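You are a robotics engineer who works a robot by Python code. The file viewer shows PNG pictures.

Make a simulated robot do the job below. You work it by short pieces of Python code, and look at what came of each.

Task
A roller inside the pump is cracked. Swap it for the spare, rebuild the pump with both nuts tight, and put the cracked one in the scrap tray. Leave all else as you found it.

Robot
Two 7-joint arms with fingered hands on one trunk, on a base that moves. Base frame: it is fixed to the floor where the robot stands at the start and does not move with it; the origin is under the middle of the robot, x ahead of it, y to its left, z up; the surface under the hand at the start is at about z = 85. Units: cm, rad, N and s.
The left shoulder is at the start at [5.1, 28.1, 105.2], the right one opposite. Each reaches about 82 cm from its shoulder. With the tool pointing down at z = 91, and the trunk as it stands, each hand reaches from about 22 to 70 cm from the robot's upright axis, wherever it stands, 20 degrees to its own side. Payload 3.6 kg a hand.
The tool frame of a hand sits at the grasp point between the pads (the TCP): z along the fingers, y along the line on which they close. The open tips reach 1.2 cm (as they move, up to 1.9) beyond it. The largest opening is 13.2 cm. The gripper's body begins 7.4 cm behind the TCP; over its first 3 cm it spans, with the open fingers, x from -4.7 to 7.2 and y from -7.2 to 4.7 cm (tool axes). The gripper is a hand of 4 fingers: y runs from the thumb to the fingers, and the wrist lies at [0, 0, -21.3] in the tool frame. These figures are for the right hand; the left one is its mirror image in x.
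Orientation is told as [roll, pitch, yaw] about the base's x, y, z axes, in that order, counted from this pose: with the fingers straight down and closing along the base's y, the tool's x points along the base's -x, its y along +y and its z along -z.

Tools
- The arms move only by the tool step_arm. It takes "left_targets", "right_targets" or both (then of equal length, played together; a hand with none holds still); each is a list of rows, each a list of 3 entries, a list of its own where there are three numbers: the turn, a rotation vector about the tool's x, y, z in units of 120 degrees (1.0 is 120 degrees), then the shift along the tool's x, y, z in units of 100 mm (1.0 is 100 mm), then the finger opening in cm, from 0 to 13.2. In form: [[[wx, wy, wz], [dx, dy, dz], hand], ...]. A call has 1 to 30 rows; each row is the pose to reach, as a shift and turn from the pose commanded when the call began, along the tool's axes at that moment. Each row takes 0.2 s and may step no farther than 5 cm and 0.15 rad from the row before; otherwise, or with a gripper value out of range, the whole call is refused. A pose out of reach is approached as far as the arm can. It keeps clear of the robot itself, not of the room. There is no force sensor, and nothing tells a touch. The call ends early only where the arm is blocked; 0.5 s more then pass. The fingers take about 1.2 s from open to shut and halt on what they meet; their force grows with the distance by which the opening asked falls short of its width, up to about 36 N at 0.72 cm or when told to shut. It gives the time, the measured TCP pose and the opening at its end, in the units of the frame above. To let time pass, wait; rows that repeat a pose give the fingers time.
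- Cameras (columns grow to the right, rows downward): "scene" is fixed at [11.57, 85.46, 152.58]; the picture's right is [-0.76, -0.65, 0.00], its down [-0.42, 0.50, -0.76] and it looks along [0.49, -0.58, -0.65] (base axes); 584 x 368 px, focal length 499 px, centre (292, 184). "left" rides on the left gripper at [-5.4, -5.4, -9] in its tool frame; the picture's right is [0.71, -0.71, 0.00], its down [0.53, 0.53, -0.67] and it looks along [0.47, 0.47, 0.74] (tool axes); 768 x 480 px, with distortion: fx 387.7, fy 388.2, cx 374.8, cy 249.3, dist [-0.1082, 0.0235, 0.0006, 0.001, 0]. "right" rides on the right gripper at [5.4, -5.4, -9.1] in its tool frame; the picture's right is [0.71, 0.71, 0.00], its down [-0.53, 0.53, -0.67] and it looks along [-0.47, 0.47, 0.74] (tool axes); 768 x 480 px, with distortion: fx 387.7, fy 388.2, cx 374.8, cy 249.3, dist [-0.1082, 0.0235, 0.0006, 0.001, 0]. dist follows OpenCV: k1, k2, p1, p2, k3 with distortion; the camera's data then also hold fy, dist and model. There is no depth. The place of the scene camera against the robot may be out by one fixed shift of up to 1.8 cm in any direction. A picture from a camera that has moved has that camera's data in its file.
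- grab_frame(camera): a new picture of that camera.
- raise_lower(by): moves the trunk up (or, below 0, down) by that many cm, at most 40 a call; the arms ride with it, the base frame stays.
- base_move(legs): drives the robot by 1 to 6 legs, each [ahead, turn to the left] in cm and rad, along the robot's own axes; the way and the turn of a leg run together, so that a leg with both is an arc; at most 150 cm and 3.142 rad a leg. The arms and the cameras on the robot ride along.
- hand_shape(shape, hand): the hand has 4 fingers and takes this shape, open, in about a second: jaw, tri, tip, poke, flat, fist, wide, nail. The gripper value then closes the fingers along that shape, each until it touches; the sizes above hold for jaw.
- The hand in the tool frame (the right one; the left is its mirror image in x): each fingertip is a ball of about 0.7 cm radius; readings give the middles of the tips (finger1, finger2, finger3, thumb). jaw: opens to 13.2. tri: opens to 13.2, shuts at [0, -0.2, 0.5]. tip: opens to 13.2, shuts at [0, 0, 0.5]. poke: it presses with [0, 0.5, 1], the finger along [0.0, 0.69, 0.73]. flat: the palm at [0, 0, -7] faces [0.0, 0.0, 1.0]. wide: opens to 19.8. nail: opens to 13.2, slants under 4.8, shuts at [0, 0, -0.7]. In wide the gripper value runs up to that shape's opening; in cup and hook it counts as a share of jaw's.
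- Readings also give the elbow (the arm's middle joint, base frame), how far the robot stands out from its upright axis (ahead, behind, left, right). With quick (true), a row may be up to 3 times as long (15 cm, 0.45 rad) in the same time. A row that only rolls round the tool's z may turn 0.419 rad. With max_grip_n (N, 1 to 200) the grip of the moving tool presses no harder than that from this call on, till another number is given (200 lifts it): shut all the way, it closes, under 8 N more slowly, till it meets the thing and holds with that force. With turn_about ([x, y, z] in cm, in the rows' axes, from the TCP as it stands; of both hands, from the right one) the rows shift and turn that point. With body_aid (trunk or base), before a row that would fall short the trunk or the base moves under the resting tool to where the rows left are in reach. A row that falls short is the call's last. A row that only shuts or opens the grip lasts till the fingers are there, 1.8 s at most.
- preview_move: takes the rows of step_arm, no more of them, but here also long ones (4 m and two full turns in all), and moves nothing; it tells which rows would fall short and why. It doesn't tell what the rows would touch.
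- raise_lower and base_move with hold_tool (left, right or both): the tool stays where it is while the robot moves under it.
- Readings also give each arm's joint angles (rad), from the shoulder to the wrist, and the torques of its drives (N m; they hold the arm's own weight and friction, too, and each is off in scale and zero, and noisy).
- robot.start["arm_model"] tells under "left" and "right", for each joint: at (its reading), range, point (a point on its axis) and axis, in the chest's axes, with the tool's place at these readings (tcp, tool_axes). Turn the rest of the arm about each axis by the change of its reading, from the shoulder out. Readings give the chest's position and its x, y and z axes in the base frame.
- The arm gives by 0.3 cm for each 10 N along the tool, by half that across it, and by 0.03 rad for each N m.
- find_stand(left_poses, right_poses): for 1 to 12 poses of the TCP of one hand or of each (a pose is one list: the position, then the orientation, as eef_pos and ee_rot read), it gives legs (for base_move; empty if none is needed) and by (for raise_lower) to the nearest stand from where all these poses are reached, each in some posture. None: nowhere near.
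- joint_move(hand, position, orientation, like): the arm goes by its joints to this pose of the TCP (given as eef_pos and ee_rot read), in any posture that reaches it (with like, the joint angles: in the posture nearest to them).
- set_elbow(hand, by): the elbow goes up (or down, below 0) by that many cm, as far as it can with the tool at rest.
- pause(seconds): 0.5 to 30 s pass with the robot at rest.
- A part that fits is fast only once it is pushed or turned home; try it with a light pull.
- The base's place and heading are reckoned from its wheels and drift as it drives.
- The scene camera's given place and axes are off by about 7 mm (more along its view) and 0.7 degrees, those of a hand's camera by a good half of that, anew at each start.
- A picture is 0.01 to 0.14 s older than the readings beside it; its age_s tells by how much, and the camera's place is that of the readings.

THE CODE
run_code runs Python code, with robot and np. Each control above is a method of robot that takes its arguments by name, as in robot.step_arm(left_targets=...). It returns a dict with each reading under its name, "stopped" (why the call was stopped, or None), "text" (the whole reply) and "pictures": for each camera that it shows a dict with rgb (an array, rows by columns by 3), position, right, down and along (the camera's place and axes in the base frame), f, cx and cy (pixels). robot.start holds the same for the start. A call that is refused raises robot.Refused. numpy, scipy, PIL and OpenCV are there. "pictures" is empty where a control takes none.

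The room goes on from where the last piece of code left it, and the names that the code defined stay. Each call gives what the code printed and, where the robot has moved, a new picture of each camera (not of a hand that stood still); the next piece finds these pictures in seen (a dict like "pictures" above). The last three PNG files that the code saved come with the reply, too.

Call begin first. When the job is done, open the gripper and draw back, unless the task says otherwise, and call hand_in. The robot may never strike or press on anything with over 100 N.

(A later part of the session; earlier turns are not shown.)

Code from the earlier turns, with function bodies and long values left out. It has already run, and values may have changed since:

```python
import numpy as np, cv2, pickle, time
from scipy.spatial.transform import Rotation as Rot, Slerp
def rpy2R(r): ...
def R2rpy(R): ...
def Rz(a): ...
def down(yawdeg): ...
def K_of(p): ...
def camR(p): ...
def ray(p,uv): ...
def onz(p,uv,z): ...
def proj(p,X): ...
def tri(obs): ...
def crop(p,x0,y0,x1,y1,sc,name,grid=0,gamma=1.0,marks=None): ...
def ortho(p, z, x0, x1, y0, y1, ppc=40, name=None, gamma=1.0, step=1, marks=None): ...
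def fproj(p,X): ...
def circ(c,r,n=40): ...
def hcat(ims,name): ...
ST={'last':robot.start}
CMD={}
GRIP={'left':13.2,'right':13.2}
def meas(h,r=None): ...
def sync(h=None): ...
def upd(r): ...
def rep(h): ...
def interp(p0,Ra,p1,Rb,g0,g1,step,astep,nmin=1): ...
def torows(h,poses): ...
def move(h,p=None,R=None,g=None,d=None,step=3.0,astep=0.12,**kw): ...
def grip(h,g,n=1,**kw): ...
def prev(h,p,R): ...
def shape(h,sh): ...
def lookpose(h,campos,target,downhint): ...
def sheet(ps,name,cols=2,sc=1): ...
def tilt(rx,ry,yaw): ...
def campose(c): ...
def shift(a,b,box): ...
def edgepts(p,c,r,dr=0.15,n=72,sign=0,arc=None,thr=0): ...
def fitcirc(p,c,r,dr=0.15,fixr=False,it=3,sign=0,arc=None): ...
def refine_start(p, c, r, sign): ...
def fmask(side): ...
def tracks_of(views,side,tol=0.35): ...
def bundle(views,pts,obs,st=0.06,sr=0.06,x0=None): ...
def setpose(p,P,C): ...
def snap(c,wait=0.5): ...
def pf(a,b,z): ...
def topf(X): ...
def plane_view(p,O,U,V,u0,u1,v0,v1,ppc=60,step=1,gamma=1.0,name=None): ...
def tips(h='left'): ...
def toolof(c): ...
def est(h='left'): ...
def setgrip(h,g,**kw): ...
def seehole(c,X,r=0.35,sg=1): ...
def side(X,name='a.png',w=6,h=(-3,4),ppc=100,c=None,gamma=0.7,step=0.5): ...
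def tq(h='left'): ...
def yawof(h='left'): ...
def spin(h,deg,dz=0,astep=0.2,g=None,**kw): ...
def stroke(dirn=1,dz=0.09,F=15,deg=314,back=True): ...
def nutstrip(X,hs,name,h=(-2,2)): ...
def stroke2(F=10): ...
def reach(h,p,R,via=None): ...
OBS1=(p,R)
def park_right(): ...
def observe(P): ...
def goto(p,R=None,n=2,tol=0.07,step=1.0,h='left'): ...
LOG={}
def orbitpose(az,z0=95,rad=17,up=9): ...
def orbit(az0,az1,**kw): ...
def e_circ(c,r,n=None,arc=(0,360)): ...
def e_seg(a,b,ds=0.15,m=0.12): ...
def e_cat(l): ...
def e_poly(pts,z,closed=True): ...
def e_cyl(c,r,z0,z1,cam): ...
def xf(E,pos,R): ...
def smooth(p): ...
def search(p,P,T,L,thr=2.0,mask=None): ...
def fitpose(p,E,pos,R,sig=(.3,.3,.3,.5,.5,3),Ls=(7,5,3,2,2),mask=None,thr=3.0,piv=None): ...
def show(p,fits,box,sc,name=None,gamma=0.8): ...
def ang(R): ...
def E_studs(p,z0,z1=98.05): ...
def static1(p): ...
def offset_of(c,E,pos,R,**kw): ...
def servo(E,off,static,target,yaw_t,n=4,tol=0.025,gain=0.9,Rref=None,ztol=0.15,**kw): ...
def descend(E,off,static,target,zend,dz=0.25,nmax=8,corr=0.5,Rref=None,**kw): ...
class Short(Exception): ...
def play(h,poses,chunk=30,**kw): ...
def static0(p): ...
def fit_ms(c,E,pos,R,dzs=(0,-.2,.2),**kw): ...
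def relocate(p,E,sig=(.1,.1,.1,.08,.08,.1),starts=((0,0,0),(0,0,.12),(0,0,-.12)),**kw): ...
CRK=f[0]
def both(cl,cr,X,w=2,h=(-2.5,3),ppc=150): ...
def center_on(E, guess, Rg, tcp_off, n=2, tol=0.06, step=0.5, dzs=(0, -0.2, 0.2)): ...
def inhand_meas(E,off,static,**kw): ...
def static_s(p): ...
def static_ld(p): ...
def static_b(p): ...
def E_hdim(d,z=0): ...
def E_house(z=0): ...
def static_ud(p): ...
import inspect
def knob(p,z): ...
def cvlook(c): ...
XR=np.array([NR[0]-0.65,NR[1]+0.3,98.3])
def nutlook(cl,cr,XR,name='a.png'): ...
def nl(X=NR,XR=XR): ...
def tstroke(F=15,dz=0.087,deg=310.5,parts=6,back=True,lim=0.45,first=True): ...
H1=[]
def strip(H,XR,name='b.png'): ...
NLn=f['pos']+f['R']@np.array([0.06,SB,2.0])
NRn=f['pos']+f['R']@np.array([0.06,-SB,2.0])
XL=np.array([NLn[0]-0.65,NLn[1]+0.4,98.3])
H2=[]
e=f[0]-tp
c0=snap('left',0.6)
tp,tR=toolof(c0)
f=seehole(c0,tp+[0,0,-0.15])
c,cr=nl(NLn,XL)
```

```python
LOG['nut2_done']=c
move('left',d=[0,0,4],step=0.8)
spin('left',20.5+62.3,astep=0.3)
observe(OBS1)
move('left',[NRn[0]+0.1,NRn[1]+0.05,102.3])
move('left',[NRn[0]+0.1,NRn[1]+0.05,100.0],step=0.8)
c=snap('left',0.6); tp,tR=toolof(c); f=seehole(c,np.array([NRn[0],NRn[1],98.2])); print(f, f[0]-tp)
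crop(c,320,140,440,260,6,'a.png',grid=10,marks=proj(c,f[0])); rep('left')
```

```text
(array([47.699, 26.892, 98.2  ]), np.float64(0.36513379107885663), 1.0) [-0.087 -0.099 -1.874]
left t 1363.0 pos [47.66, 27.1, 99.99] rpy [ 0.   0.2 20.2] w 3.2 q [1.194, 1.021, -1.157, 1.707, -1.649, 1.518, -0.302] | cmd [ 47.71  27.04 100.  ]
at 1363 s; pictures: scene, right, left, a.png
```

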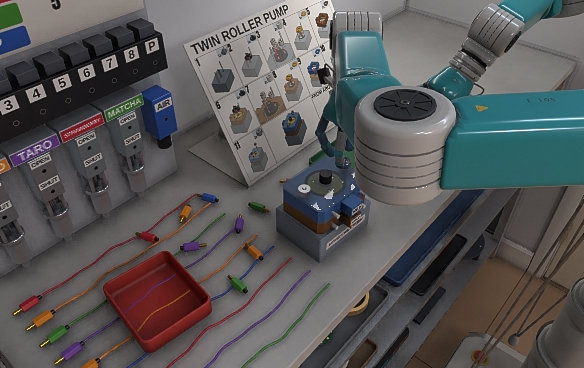

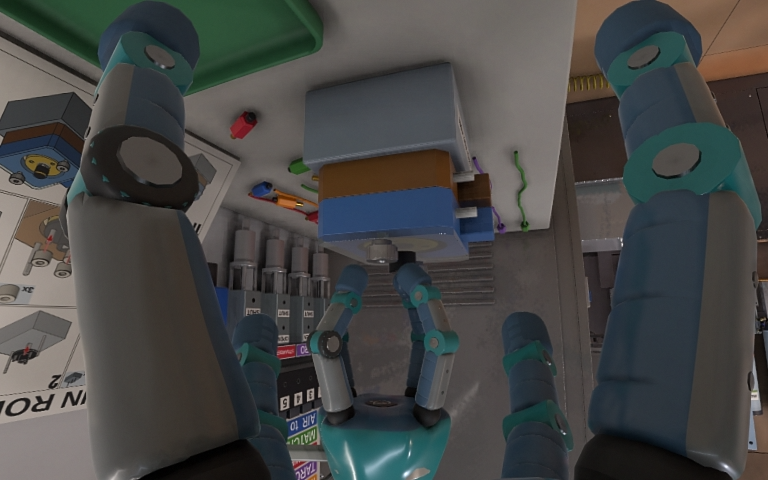

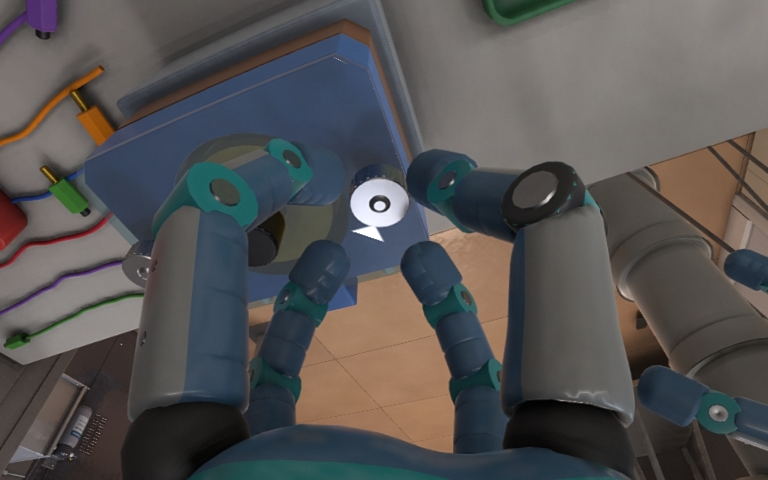

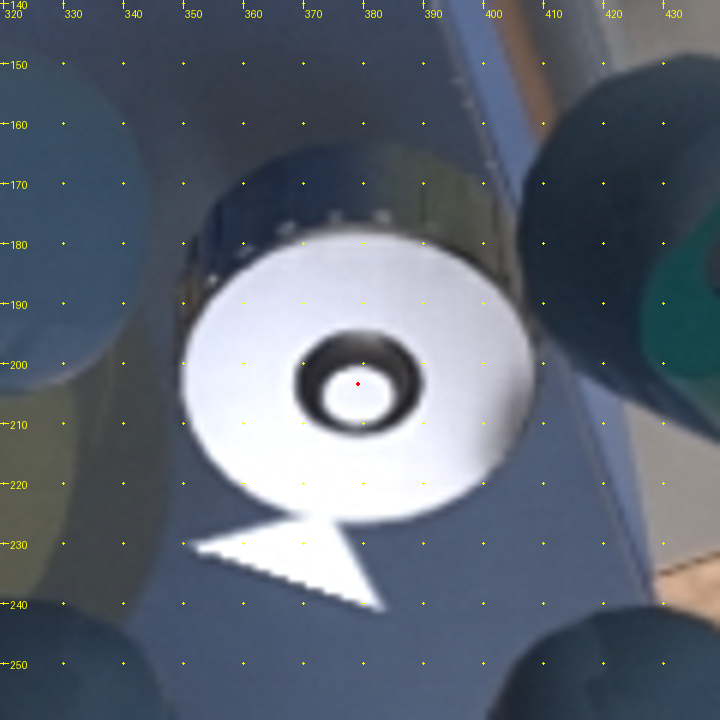

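```python
move('left',d=[-0.03,-0.1,-1.7],step=0.4)
for k in range(2):
    c=snap('left',0.6); tp,tR=toolof(c); f=seehole(c,np.array([tp[0],tp[1],tp[2]-0.12])); e=f[0]-tp; print(e,f[1:],proj(c,f[0]))
    if np.hypot(e[0],e[1])<0.07: break
    move('left',d=[e[0]*0.6,e[1]*0.6,0],step=0.1)
H1.append(tstroke(F=36,dz=0.0,deg=40,parts=10,lim=0.38,back=False))
c,cr=nl(NRn,XR+[-0.4,0,0])
```

```text
[ 0.103 -0.147 -0.12 ] (np.float64(0.35883959137539967), 1.0) [[378.824 231.87 ]]
[ 0.078 -0.042 -0.12 ] (np.float64(0.356586418868924), 1.0) [[376.019 233.553]]
w 1.59 [(-0.17, 0.4, 98.45, 1.58), (-0.35, 0.5, 98.45, 1.59), (-0.29, 0.7, 98.46, 1.59), (-0.5, 1.0, 98.46, 1.59)] cmd [47.79 26.83 98.3 ]
left t 1373.8 pos [47.69, 26.84, 98.5] rpy [ 0.1 -0.1  4.6] w 3.28 q [1.176, 1.009, -1.178, 1.705, -1.676, 1.491, -0.569] | cmd [47.79 26.83 98.3 ]
[13.32  5.5   5.97  0.22  0.07  0.03  0.08]
[47.8  26.82 98.34] [ 0.09 -0.03 -0.15] 0.36 0.99
[[374.9, 204.6], [374.9, 216.3], [374.9, 232.0]]
at 1374 s; pictures: scene, left, a.png
```

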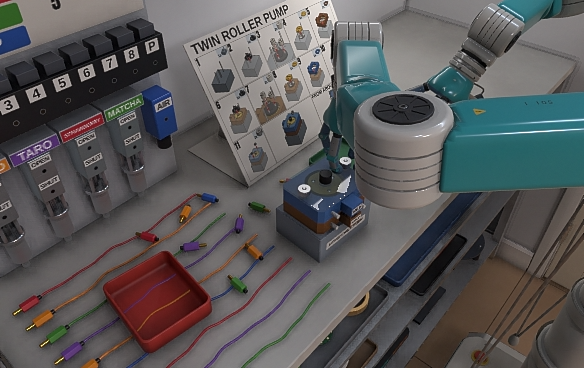

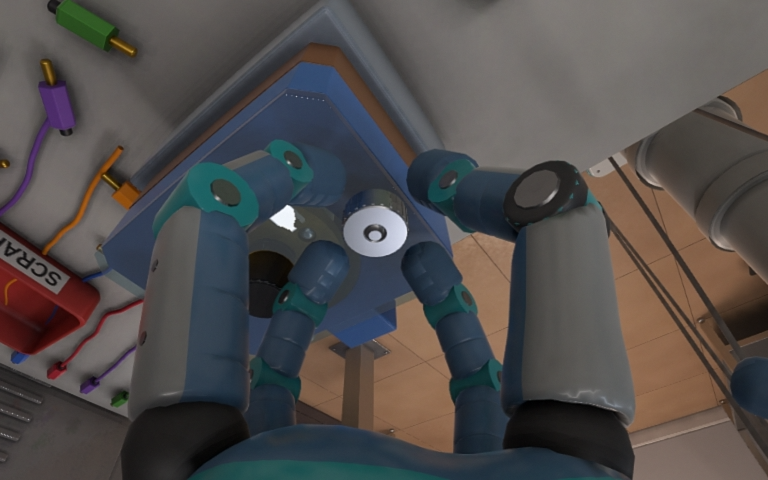

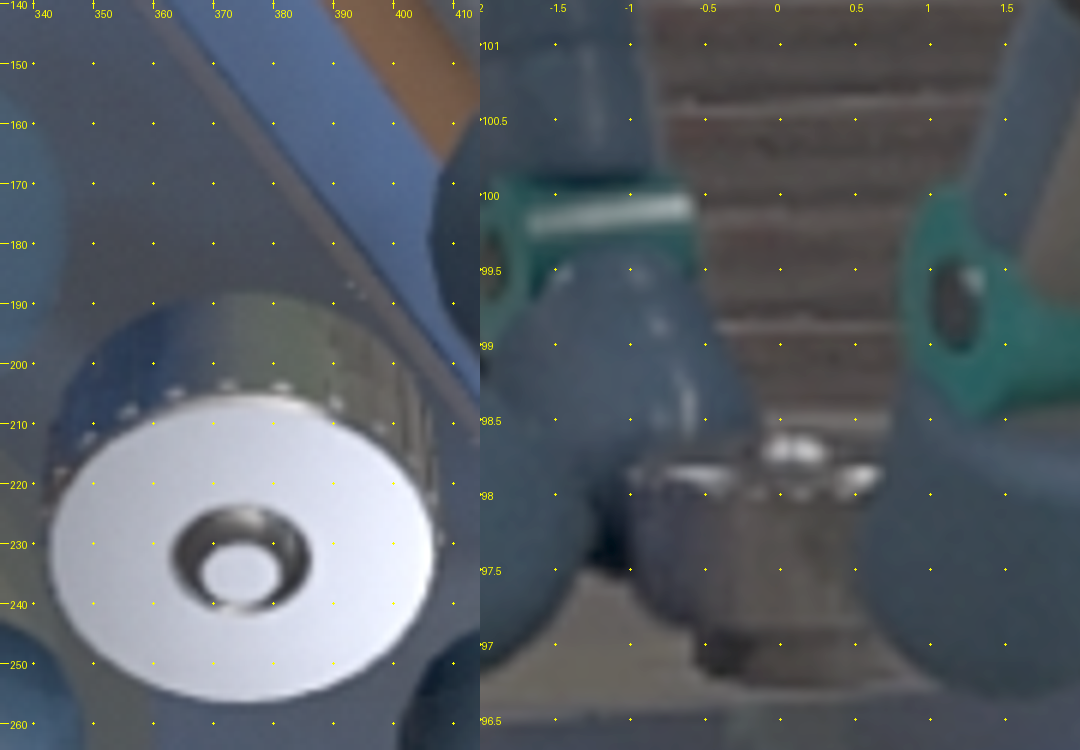

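```python
move('left',d=[0,0,5.5],step=0.8)
park_right()
for P_ in ([54,58,101],[56,61,89]):
    print(reach('left',P_,down(0)))
move('left',[48,40,105],down(-45))
move('left',[52,55,103],down(-45))
c=snap('left',0.8); rep('left'); LOG['tray1']=c
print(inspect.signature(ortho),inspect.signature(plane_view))
```

```text
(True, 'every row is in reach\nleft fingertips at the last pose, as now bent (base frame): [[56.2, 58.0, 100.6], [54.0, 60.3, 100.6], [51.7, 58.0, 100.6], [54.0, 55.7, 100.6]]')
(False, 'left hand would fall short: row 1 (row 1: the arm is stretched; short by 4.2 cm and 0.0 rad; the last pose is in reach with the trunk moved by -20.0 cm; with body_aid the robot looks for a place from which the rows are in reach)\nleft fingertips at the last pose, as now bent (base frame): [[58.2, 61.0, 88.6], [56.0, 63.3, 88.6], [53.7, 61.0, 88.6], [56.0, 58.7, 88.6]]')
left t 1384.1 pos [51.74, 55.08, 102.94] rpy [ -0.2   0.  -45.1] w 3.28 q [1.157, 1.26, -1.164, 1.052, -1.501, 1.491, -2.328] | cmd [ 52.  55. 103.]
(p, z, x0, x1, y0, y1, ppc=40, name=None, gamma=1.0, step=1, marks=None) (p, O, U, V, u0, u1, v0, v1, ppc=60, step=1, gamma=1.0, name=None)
at 1384 s; pictures: scene, right, left
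```

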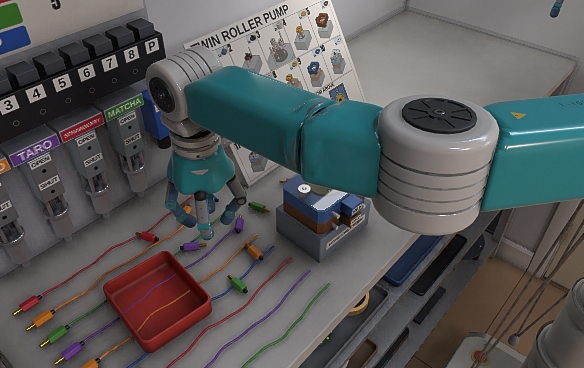

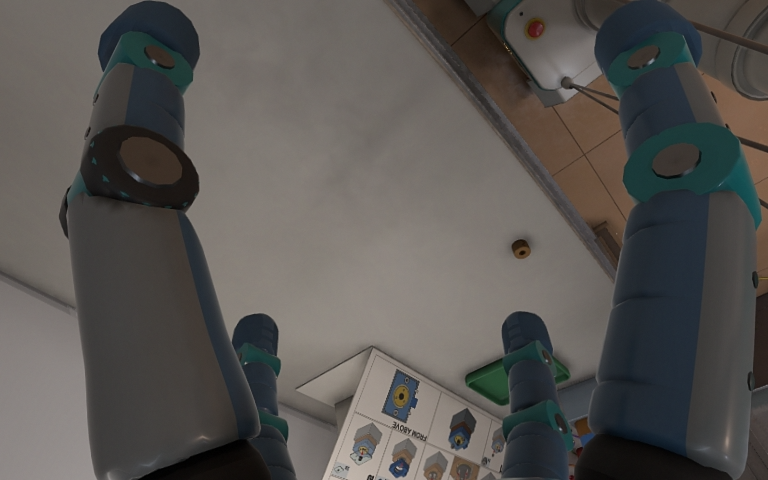

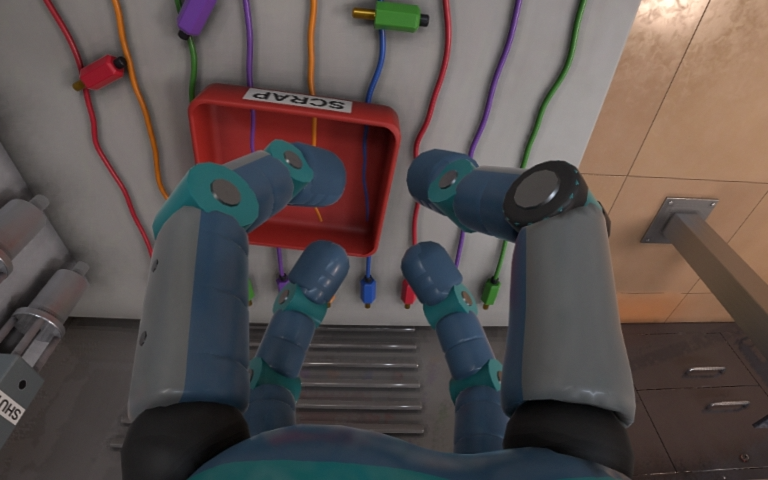

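```python
setgrip('left',11)
c1=snap('left',0.5)
move('left',[54,50,101],down(-45))
c2=snap('left',0.8); LOG['tray2']=c2
hcat([crop(c1,150,40,470,300,2.4,None,grid=20),crop(c2,200,100,520,360,2.4,None,grid=20)],'a.png')
hcat([ortho(c1,88.3,47,66,52,74,ppc=30),ortho(c2,88.3,47,66,52,74,ppc=30)],'b.png')
```

```text
at 1388 s; pictures: scene, left, a.png, b.png
```

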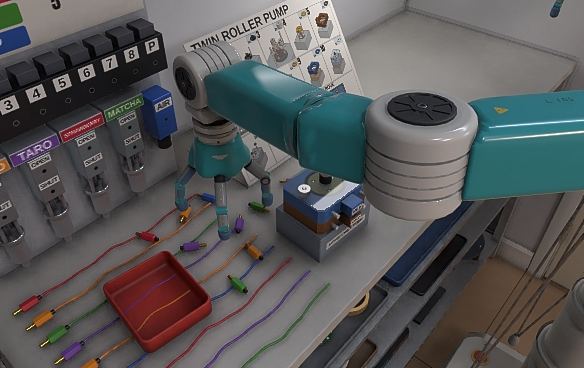

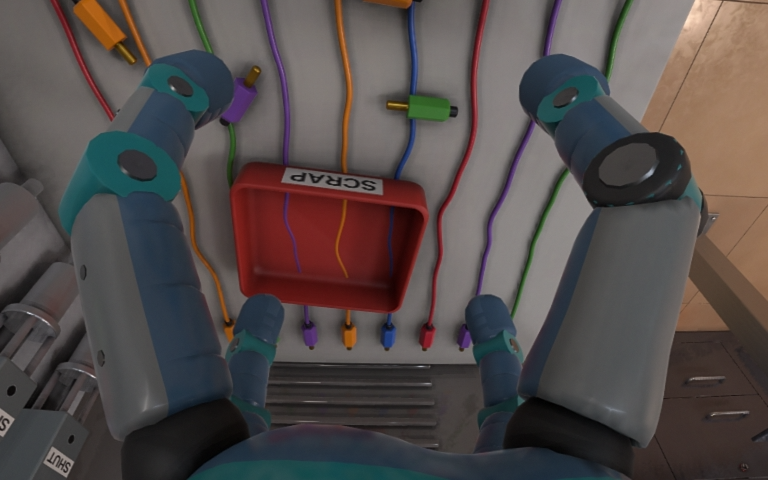

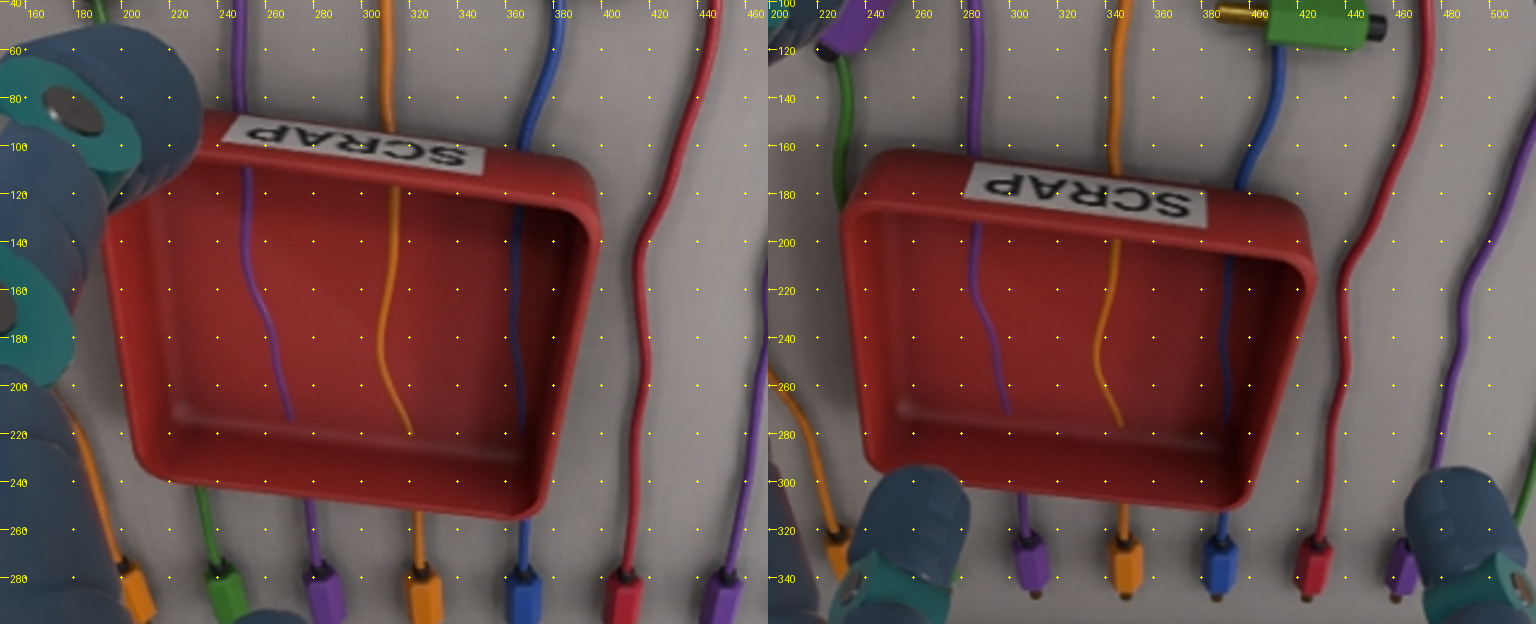

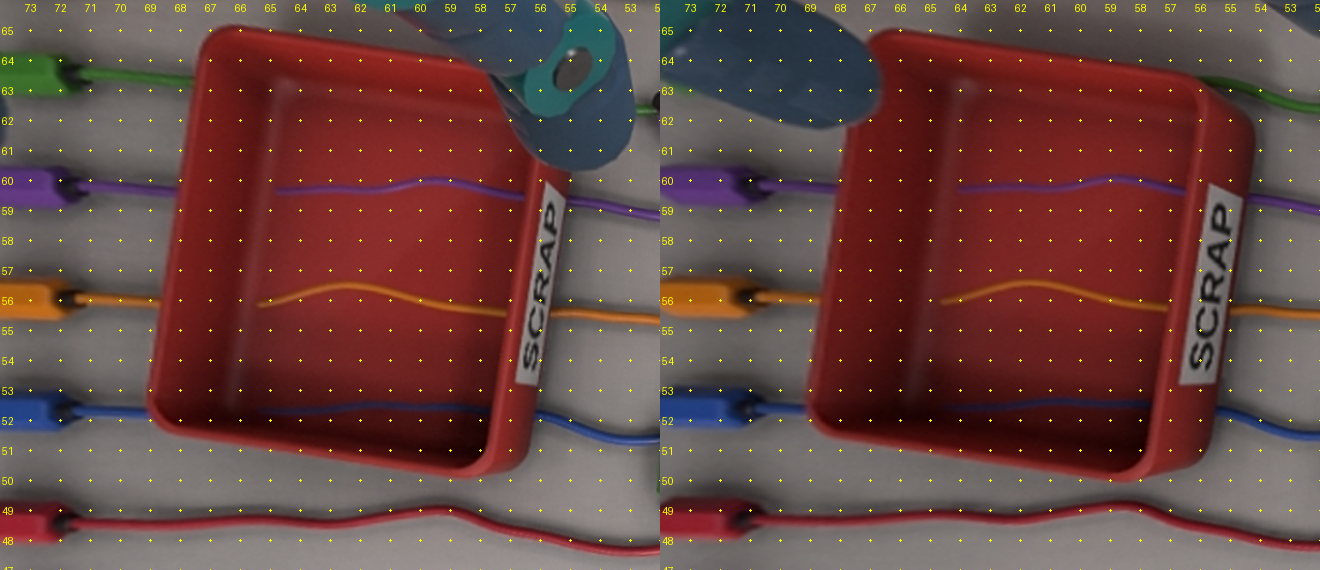

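```python
move('left',[51,45,106],down(-45))
setgrip('left',3.4)
print(CRK)
print(reach('left',[39.4,-10.8,86.5],down(-45),via=[[45,15,106],[39.4,-10.8,104]])[0])
move('left',[45,15,106]); move('left',[39.45,-10.8,104]); move('left',[39.45,-10.8,90],step=2)
c=snap('left',0.8); rep('left')
X=np.array([39.35,-10.8,86.45]); f=fitcirc(c,X,0.93,0.3); print(f)
f=fitcirc(c,f[0],f[1],0.12); print(f)
uv=proj(c,f[0])[0].astype(int)
crop(c,uv[0]-50,uv[1]-50,uv[0]+50,uv[1]+50,8,'a.png',grid=10,marks=proj(c,f[0]),gamma=0.7)
```

```text
[ 39.399 -10.828  86.45 ]
True
left t 1400.0 pos [39.43, -10.65, 90.24] rpy [ -0.1   0.  -45. ] w 3.45 q [1.417, -0.033, -1.471, 1.108, -1.731, 1.34, -0.934] | cmd [ 39.45 -10.8   90.  ]
(array([ 39.306, -10.885,  86.45 ]), np.float64(0.9227062665203429), 0.8888888888888888)
(array([ 39.306, -10.886,  86.45 ]), np.float64(0.9249508893564709), 0.9166666666666666)
at 1400 s; pictures: scene, left, a.png
```

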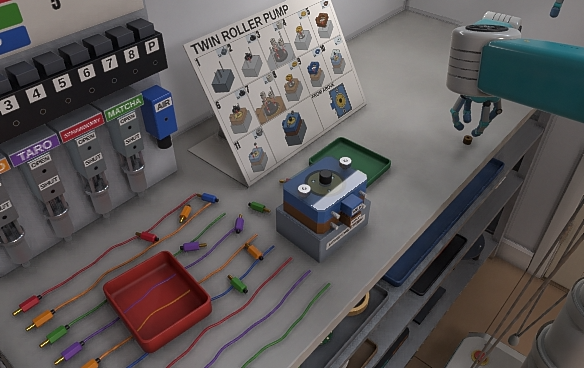

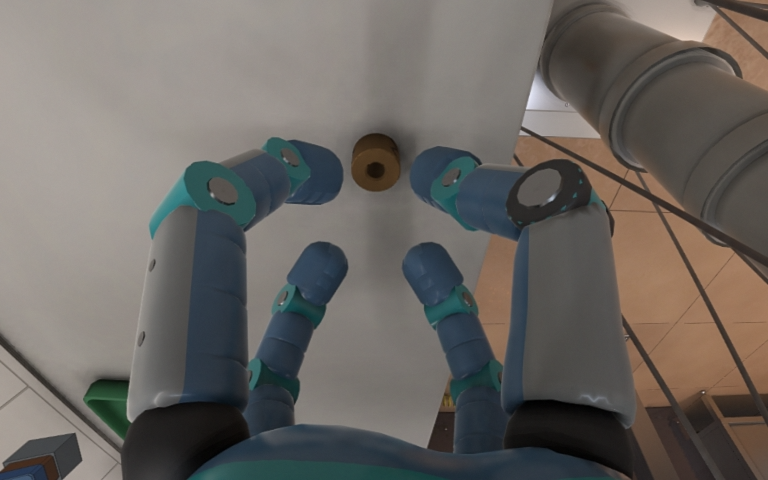

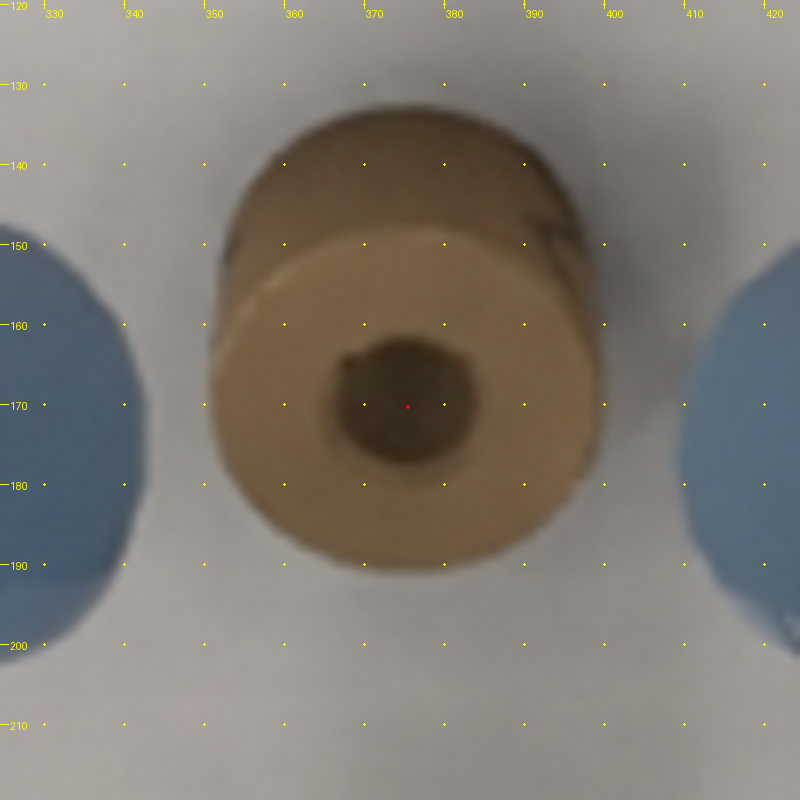

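```python
c=goto([39.32,-10.87,87.5],tol=0.12,n=1)
c=goto([39.32,-10.87,86.55],tol=0.08,step=0.4)
tp,tR=toolof(c); f=fitcirc(c,np.array([39.32,-10.87,86.45]),0.93,0.25); print(f,f[0]-tp, proj(c,f[0]))
if np.linalg.norm((f[0]-tp)[:2])<0.25:
    grip('left',0,max_grip_n=6); rep('left'); c1=snap('left',0.6)
    move('left',d=[0,0,2.4],step=0.6); c2=snap('left',0.6); rep('left')
    hcat([crop(p,310,160,450,300,3,None,grid=20,gamma=0.8) for p in (c,c1,c2)],'a.png')
```

```text
goto err [-0.06 -0.02  0.04] rot [-0.05  0.01 -0.05]
goto err [ 0.05  0.   -0.09] rot [ 0.    0.08 -0.05]
(array([ 39.29 , -10.803,  86.45 ]), np.float64(0.9174181449505965), 0.875) [ 0.048  0.042 -0.212] [[374.259 234.916]]
left t 1407.1 pos [39.32, -10.89, 86.62] rpy [ -0.1   0.  -45. ] w 1.38 q [1.367, -0.087, -1.513, 1.009, -1.756, 1.286, -0.974] | cmd [ 39.42 -10.93  86.43]
left t 1409.5 pos [39.19, -10.9, 89.02] rpy [ -0.1   0.  -45. ] w 1.34 q [1.403, -0.056, -1.489, 1.072, -1.737, 1.319, -0.944] | cmd [ 39.42 -10.93  88.83]
at 1410 s; pictures: scene, left, a.png
```

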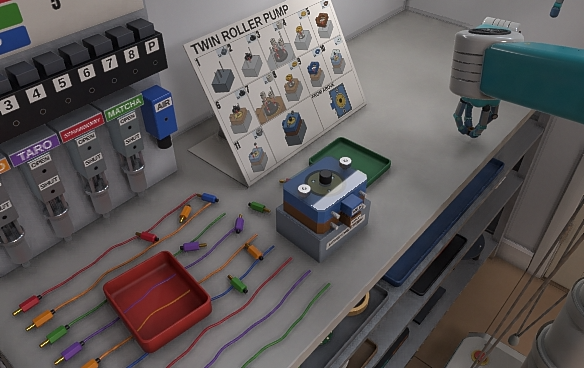

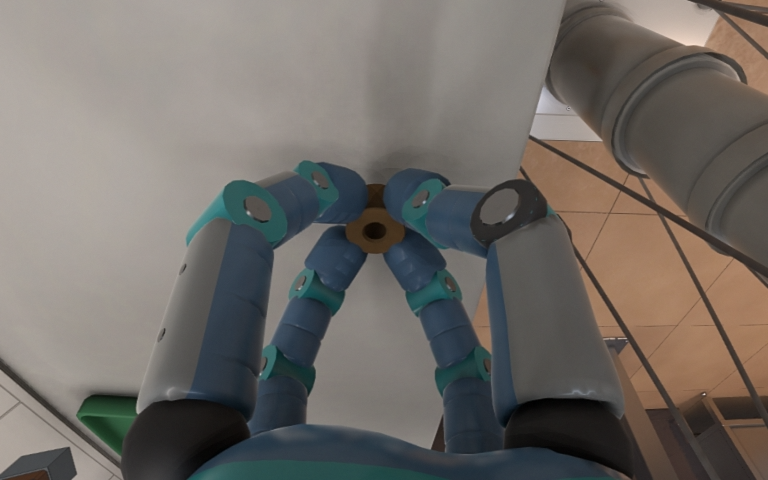

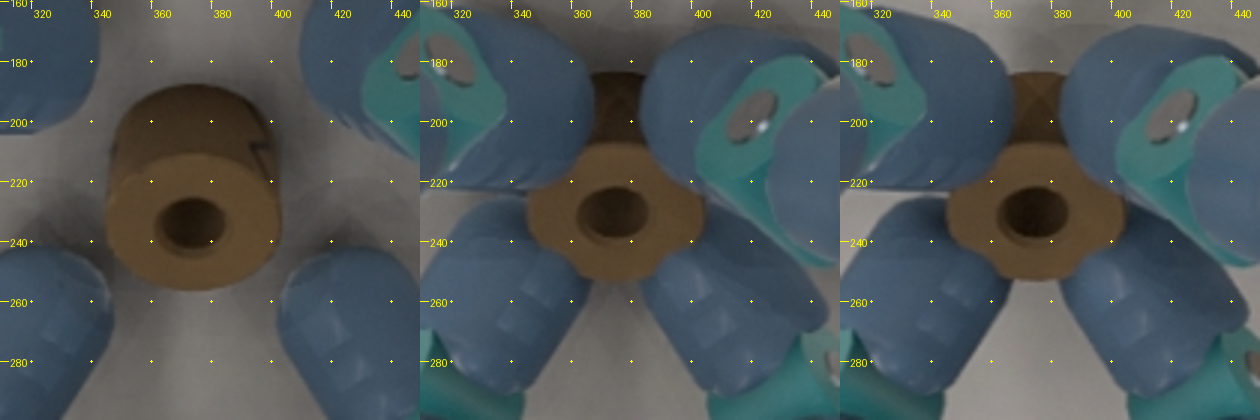

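```python
move('left',[39.45,-10.8,104],step=2.5); move('left',[45,15,105]); move('left',[52,52,104]); rep('left')
print(robot.find_stand(left_poses=[[56.3,61.5,86.8,0,0,-np.pi/4],[56.3,61.5,96,0,0,-np.pi/4]]))
print(reach('left',[56.3,61.5,86.8],down(-45)))
print({k:v for k,v in ST['last'].items() if k not in('text','pictures')})
```

```text
left t 1416.9 pos [51.61, 52.0, 104.04] rpy [ -0.1  -0.1 -45.1] w 1.37 q [1.173, 1.276, -1.173, 1.171, -1.497, 1.494, -2.22] | cmd [ 52.  52. 104.]
{'stopped': None, 'text': 'legs: [[0.0, 1.107], [16.77, 0.0], [0.0, -1.107]]\nby: -10.0', 'legs': [[0.0, 1.107], [16.77, 0.0], [0.0, -1.107]], 'by': -10.0, 'pictures': {}}
(False, 'left hand would fall short: row 1 (row 1: the arm is stretched; short by 6.9 cm and 0.0 rad; the last pose is in reach with the trunk moved by -25.0 cm; with body_aid the robot looks for a place from which the rows are in reach)\nleft fingertips at the last pose, as now bent (base frame): [[57.2, 60.6, 86.4], [57.2, 62.4, 86.4], [55.4, 62.4, 86.4], [55.3, 60.6, 86.4]]')
{'stopped': None, 'time': 1416.9, 'left_eef_pos': [51.61, 52.0, 104.04], 'left_ee_rot': [-0.001, -0.002, -0.788], 'left_width': 1.37, 'left_shape': 'jaw', 'left_fingertips': [[-1.35, 0.06, 0.46], [0.06, 1.32, 0.57], [1.29, 0.0, 0.48], [0.0, -1.25, 0.44]], 'left_joint angles': [1.173, 1.276, -1.173, 1.171, -1.497, 1.494, -2.22], 'left_joint torques': [12.13, 7.56, 5.44, -0.21, 0.01, 0.0, 0.1], 'left_elbow': [22.64, 52.97, 127.37], 'right_eef_pos': [34.99, -38.15, 110.39], 'right_ee_rot': [-0.004, 0.003, -0.002], 'right_width': 13.19, 'right_shape': 'jaw', 'right_fingertips': [[7.13, 0.04, 0.47], [0.02, 7.13, 0.53], [-7.18, 0.04, 0.48], [0.02, -7.3, 0.62]], 'right_joint angles': [1.077, 1.632, -0.941, 2.178, 1.763, -1.536, -0.744], 'right_joint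 torques': [8.52, 5.6, 4.8, -1.01, -0.06, 0.0, 0.12], 'right_elbow': [13.33, -57.15, 132.24], "left joints allow a turn about the tool's z of": [0.698, -5.236], 'trunk travel left (down, up)': [-53.1, 14.4], 'robot x, y, heading': [-0.15, 0.03, -0.0], 'stands out': [56.2, 25.6, 59.6, 64.5], 'chest position': [0.26, 0.0, 125.46], 'chest axes': [[1.0, -0.0001, -0.0067], [0.0001, 1.0, 0.0], [0.0067, 0.0, 1.0]]}
at 1417 s; pictures: scene, left
```

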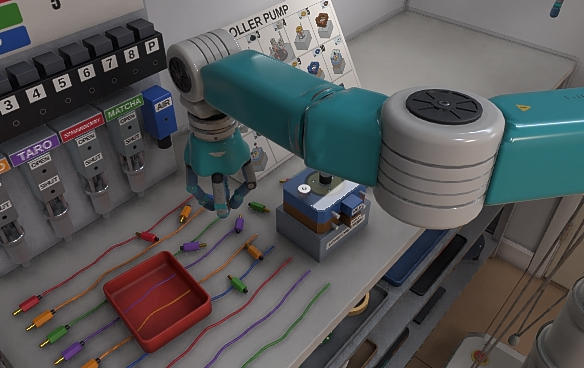

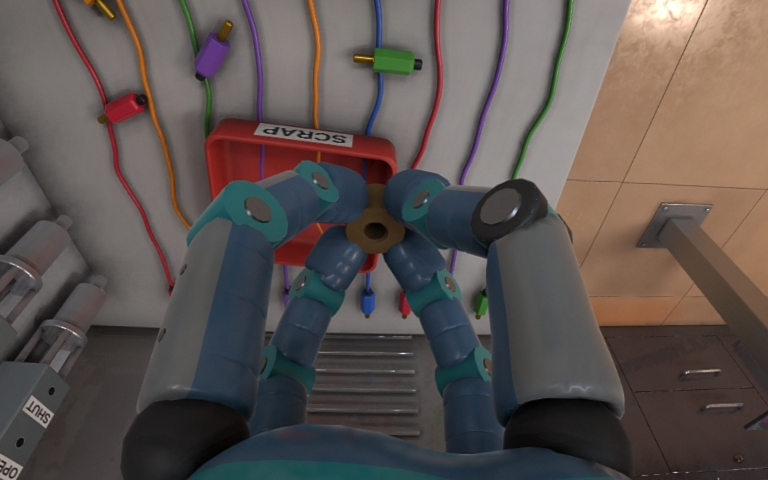

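```python
r=upd(robot.raise_lower(by=-15,hold_tool='both')); print(r['stopped'],r['text'][:200])
sync('left'); sync('right'); rep('left'); rep('right'); print(GRIP, ST['last']['chest position'],ST['last']['left_elbow'])
u=np.array([56-5,61-28,0.]); u/=np.linalg.norm(u); ax=np.cross([0,0,-1],u)
def lean(deg,yaw=-45): return Rot.from_rotvec(ax*np.radians(deg)).as_matrix()@down(yaw)
print(lean(8)[:,2])
for dg in (0,4,8,12):
    print(dg,reach('left',[56.3,61.5,86.9],lean(dg),via=[[56.3,61.5,96]])[1][:160])
```

```text
None time: 1419.8
left_eef_pos: [51.64, 52.01, 104.07]
left_ee_rot: [-0.001, -0.001, -0.787]
left_width: 1.44
left_shape: jaw
left_fingertips: [[-1.35, 0.06, 0.46], [0.06, 1.32, 0.57], [1.29, 0.0, 0.48], [
left t 1419.8 pos [51.64, 52.01, 104.07] rpy [ -0.1  -0.1 -45.1] w 1.44 q [1.484, 1.346, -1.143, 1.115, -1.466, 1.796, -2.241] | cmd [ 51.64  52.01 104.07]
right t 1419.8 pos [34.97, -38.07, 110.35] rpy [-0.2  0.2 -0.1] w 13.19 q [1.412, 1.632, -0.789, 2.007, 2.03, -1.909, -0.735] | cmd [ 34.97 -38.07 110.35]
{'left': 0.0, 'right': 13.2} [0.98, 0.13, 110.64] [23.56, 52.41, 118.84]
[ 0.117  0.076 -0.99 ]
0 left hand would fall short: row 1, 2 (row 1: the arm is stretched; short by 2.1 cm and 0.0 rad; the last pose is in reach with the trunk moved by -10.0 cm; with
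4 every row is in reach
left fingertips at the last pose, as now bent (base frame): [[57.2, 60.6, 86.4], [57.2, 62.4, 86.5], [55.4, 62.4, 86.4], [55.4, 60.6, 86.3
8 every row is in reach
left fingertips at the last pose, as now bent (base frame): [[57.3, 60.6, 86.4], [57.3, 62.4, 86.6], [55.4, 62.5, 86.4], [55.4, 60.6, 86.2
12 every row is in reach
left fingertips at the last pose, as now bent (base frame): [[57.3, 60.6, 86.5], [57.3, 62.5, 86.7], [55.5, 62.5, 86.3], [55.5, 60.7, 86.1
at 1420 s; pictures: scene
```

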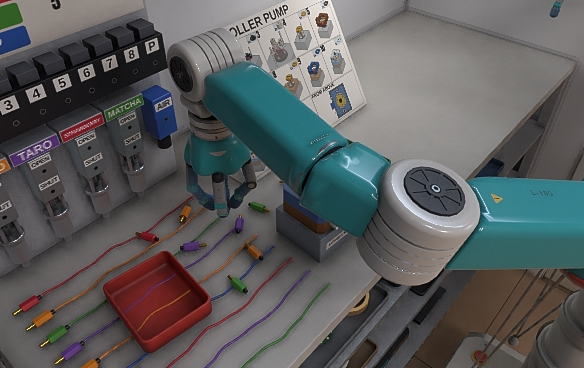

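```python
move('left',[56.7,61.8,97],lean(8),step=2); rep('left'); print(ST['last']['left_elbow'])
move('left',[56.7,61.8,89.5],step=1.5); rep('left'); print(ST['last']['left_elbow'])
c=snap('left',0.6); sc=snap('scene',0)
crop(sc,80,170,260,360,4,'a.png')
# floor height from the wires that show in it
for z in (85.1,85.3,85.5): print(z,onz(LOG['tray2'],(346.5,277),z).round(2),onz(c1 if False else LOG['tray1'],(321,220),z).round(2))
```

```text
left t 1421.8 pos [56.42, 61.8, 96.85] rpy [  7.9  -1.4 -45.3] w 1.38 q [1.403, 1.176, -1.182, 0.614, -1.588, 1.536, -2.621] | cmd [56.7 61.8 97. ]
[27.13, 49.73, 115.09]
left t 1423.2 pos [56.68, 61.79, 89.56] rpy [  7.9  -1.4 -45.3] w 1.39 q [1.264, 1.145, -1.175, 0.634, -1.567, 1.4, -2.606] | cmd [56.7 61.8 89.5]
[26.86, 49.91, 111.73]
85.1 [56.27 67.91 85.1 ] [56.38 67.79 85.1 ]
85.3 [56.25 67.7  85.3 ] [56.35 67.63 85.3 ]
85.5 [56.23 67.5  85.5 ] [56.32 67.48 85.5 ]
at 1424 s; pictures: scene, left, a.png
```

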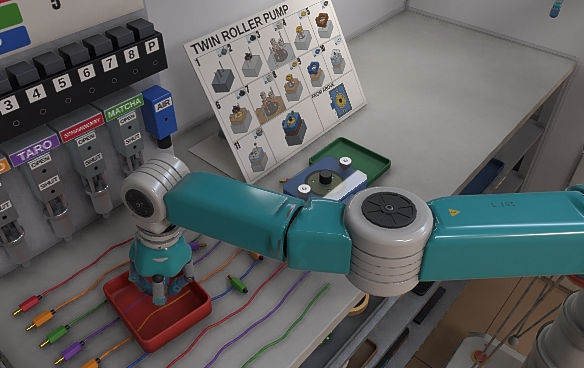

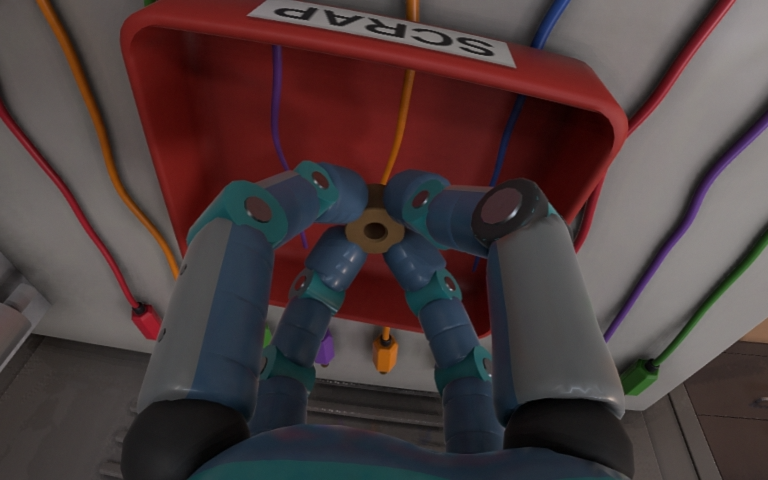

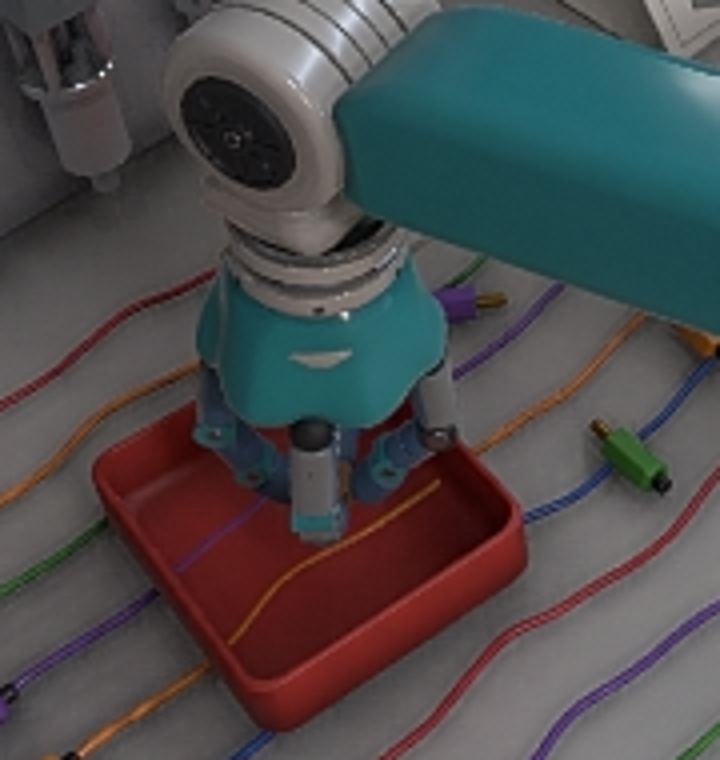

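```python
ok,t=reach('left',[57.8,62.2,86.8],CMD['left'][1]); print(ok,t[:200])
xy=[57.8,62.2] if ok else [57.0,62.0]
move('left',xy+[89.3],step=1.0)
move('left',xy+[87.6],step=0.5); rep('left'); print(tq())
def rollpx(c):
    tp,tR=toolof(c); return crop(c,335,175,415,265,4,None,grid=20,gamma=0.8)
ims=[rollpx(snap('left',0.5))]
for k in range(3):
    move('left',d=[0,0,-0.17],step=0.1); ims.append(rollpx(snap('left',0.5))); rep('left'); print(tq())
hcat(ims,'a.png')
```

```text
True every row is in reach
left fingertips at the last pose, as now bent (base frame): [[58.8, 61.3, 86.3], [58.8, 63.1, 86.5], [56.9, 63.2, 86.3], [56.9, 61.3, 86.1]]
left t 1426.0 pos [57.78, 62.21, 87.53] rpy [  7.9  -1.4 -45.3] w 1.4 q [1.29, 0.995, -1.18, 0.344, -1.569, 1.372, -2.752] | cmd [57.8 62.2 87.6]
[14.7   7.82  2.01 -0.59  0.11 -0.08  0.05]
left t 1428.0 pos [57.8, 62.23, 87.56] rpy [  7.9  -1.4 -45.3] w 1.39 q [1.292, 0.995, -1.18, 0.344, -1.571, 1.372, -2.752] | cmd [57.8  62.2  87.43]
[14.4   7.05  2.3  -0.24  0.07 -0.07  0.04]
left t 1429.4 pos [57.82, 62.18, 87.28] rpy [  7.9  -1.4 -45.3] w 1.43 q [1.286, 0.995, -1.18, 0.347, -1.569, 1.368, -2.751] | cmd [57.8  62.2  87.26]
[13.96  7.38  2.53 -0.31  0.11 -0.02  0.05]
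left t 1431.0 pos [57.82, 62.21, 87.08] rpy [  7.9  -1.4 -45.3] w 1.34 q [1.281, 0.997, -1.18, 0.353, -1.569, 1.365, -2.747] | cmd [57.8  62.2  87.09]
[14.82  7.22  2.56 -0.17  0.04 -0.06  0.04]
at 1431 s; pictures: scene, left, a.png
```

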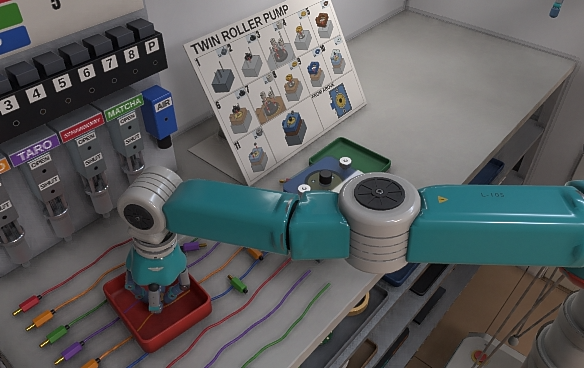

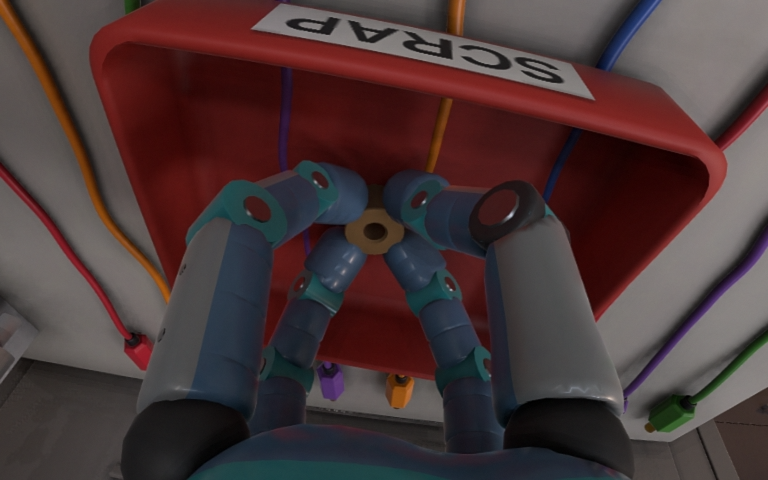

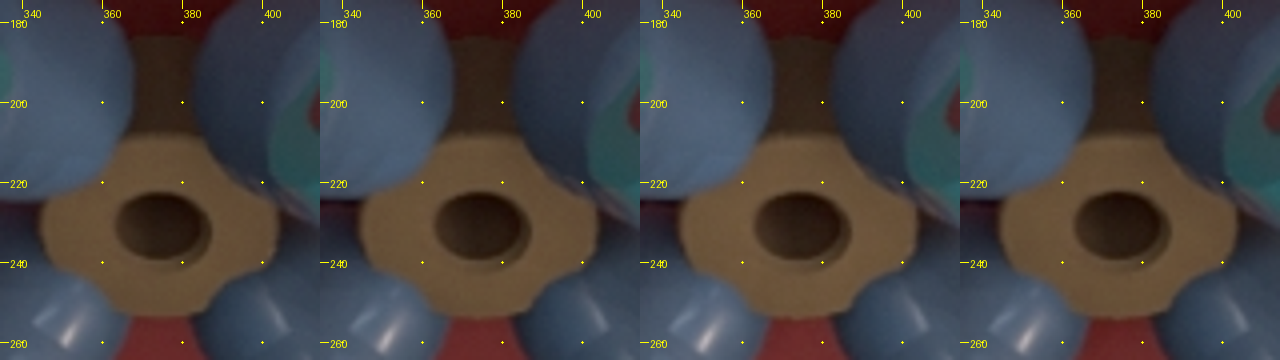

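```python
move('left',d=[0,0,-0.12],step=0.1); ims=[rollpx(snap('left',0.5))]; rep('left'); print(tq())
grip('left',3.0); ims.append(rollpx(snap('left',0.8)))
move('left',d=[-0.2,-0.15,3],step=0.6); ims.append(rollpx(snap('left',0.5)))
hcat(ims,'a.png')
move('left',[55,59,98],step=2); rep('left')
```

```text
left t 1432.4 pos [57.87, 62.07, 87.07] rpy [  7.9  -1.4 -45.3] w 1.41 q [1.279, 1.0, -1.18, 0.363, -1.569, 1.365, -2.742] | cmd [57.8  62.2  86.97]
[13.48  6.81  2.53 -0.2   0.04  0.14  0.06]
left t 1438.0 pos [54.8, 59.12, 97.92] rpy [  8.   -1.4 -45.3] w 3.05 q [1.365, 1.307, -1.162, 0.93, -1.566, 1.55, -2.435] | cmd [55. 59. 98.]
at 1438 s; pictures: scene, left, a.png
```

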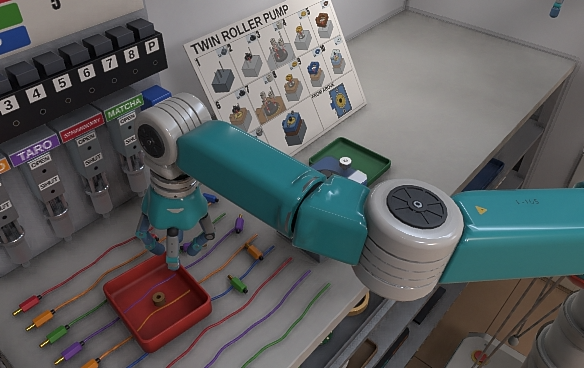

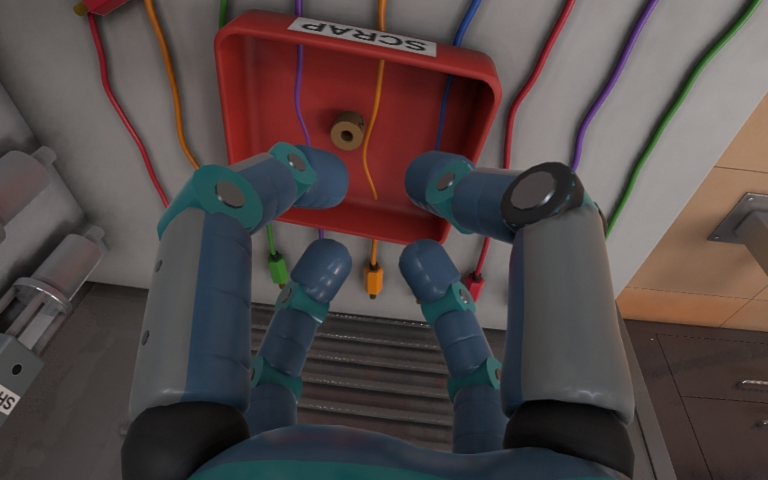

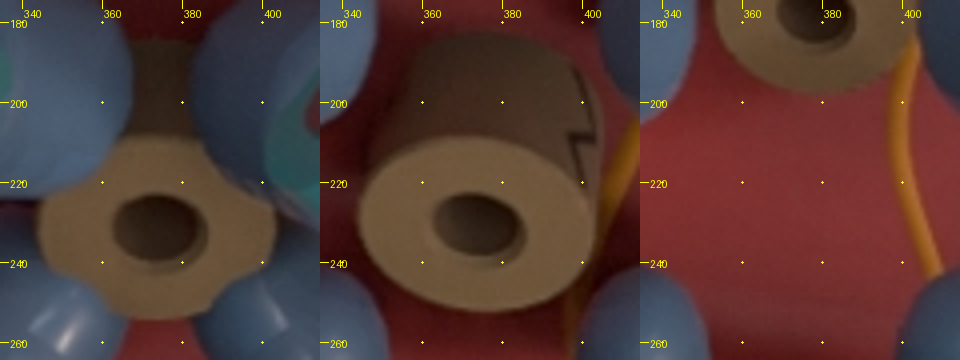

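```python
print(robot.start['left_eef_pos'],robot.start['right_eef_pos'])
move('left',[50,52,106],down(-30),step=2.5)
setgrip('left',13.2)
move('left',[45,38,109],down(0),step=2.5)
c=snap('left',0.8); LOG['final']=c
move('left',[34,38,110],down(0),step=2.5); rep('left'); rep('right')
sc=snap('scene',0.8)
s0=robot.start['pictures']['scene']
hcat([crop(s0,0,90,440,368,1.8,None),crop(sc,0,90,440,368,1.8,None)],'a.png')
crop(c,200,0,600,260,3,'b.png',gamma=0.8)
```

```text
[31.92, 39.59, 101.0] [35.38, 2.74, 104.53]
left t 1445.7 pos [34.14, 38.02, 109.95] rpy [ 0.  -0.4  0.2] w 13.15 q [1.529, 1.696, -0.944, 2.056, -1.087, 1.838, -0.75] | cmd [ 34.  38. 110.]
right t 1445.7 pos [34.95, -38.08, 110.32] rpy [-0.2  0.2 -0.1] w 13.19 q [1.412, 1.632, -0.789, 2.007, 2.028, -1.909, -0.735] | cmd [ 34.97 -38.07 110.35]
at 1446 s; pictures: scene, left, a.png, b.png
```

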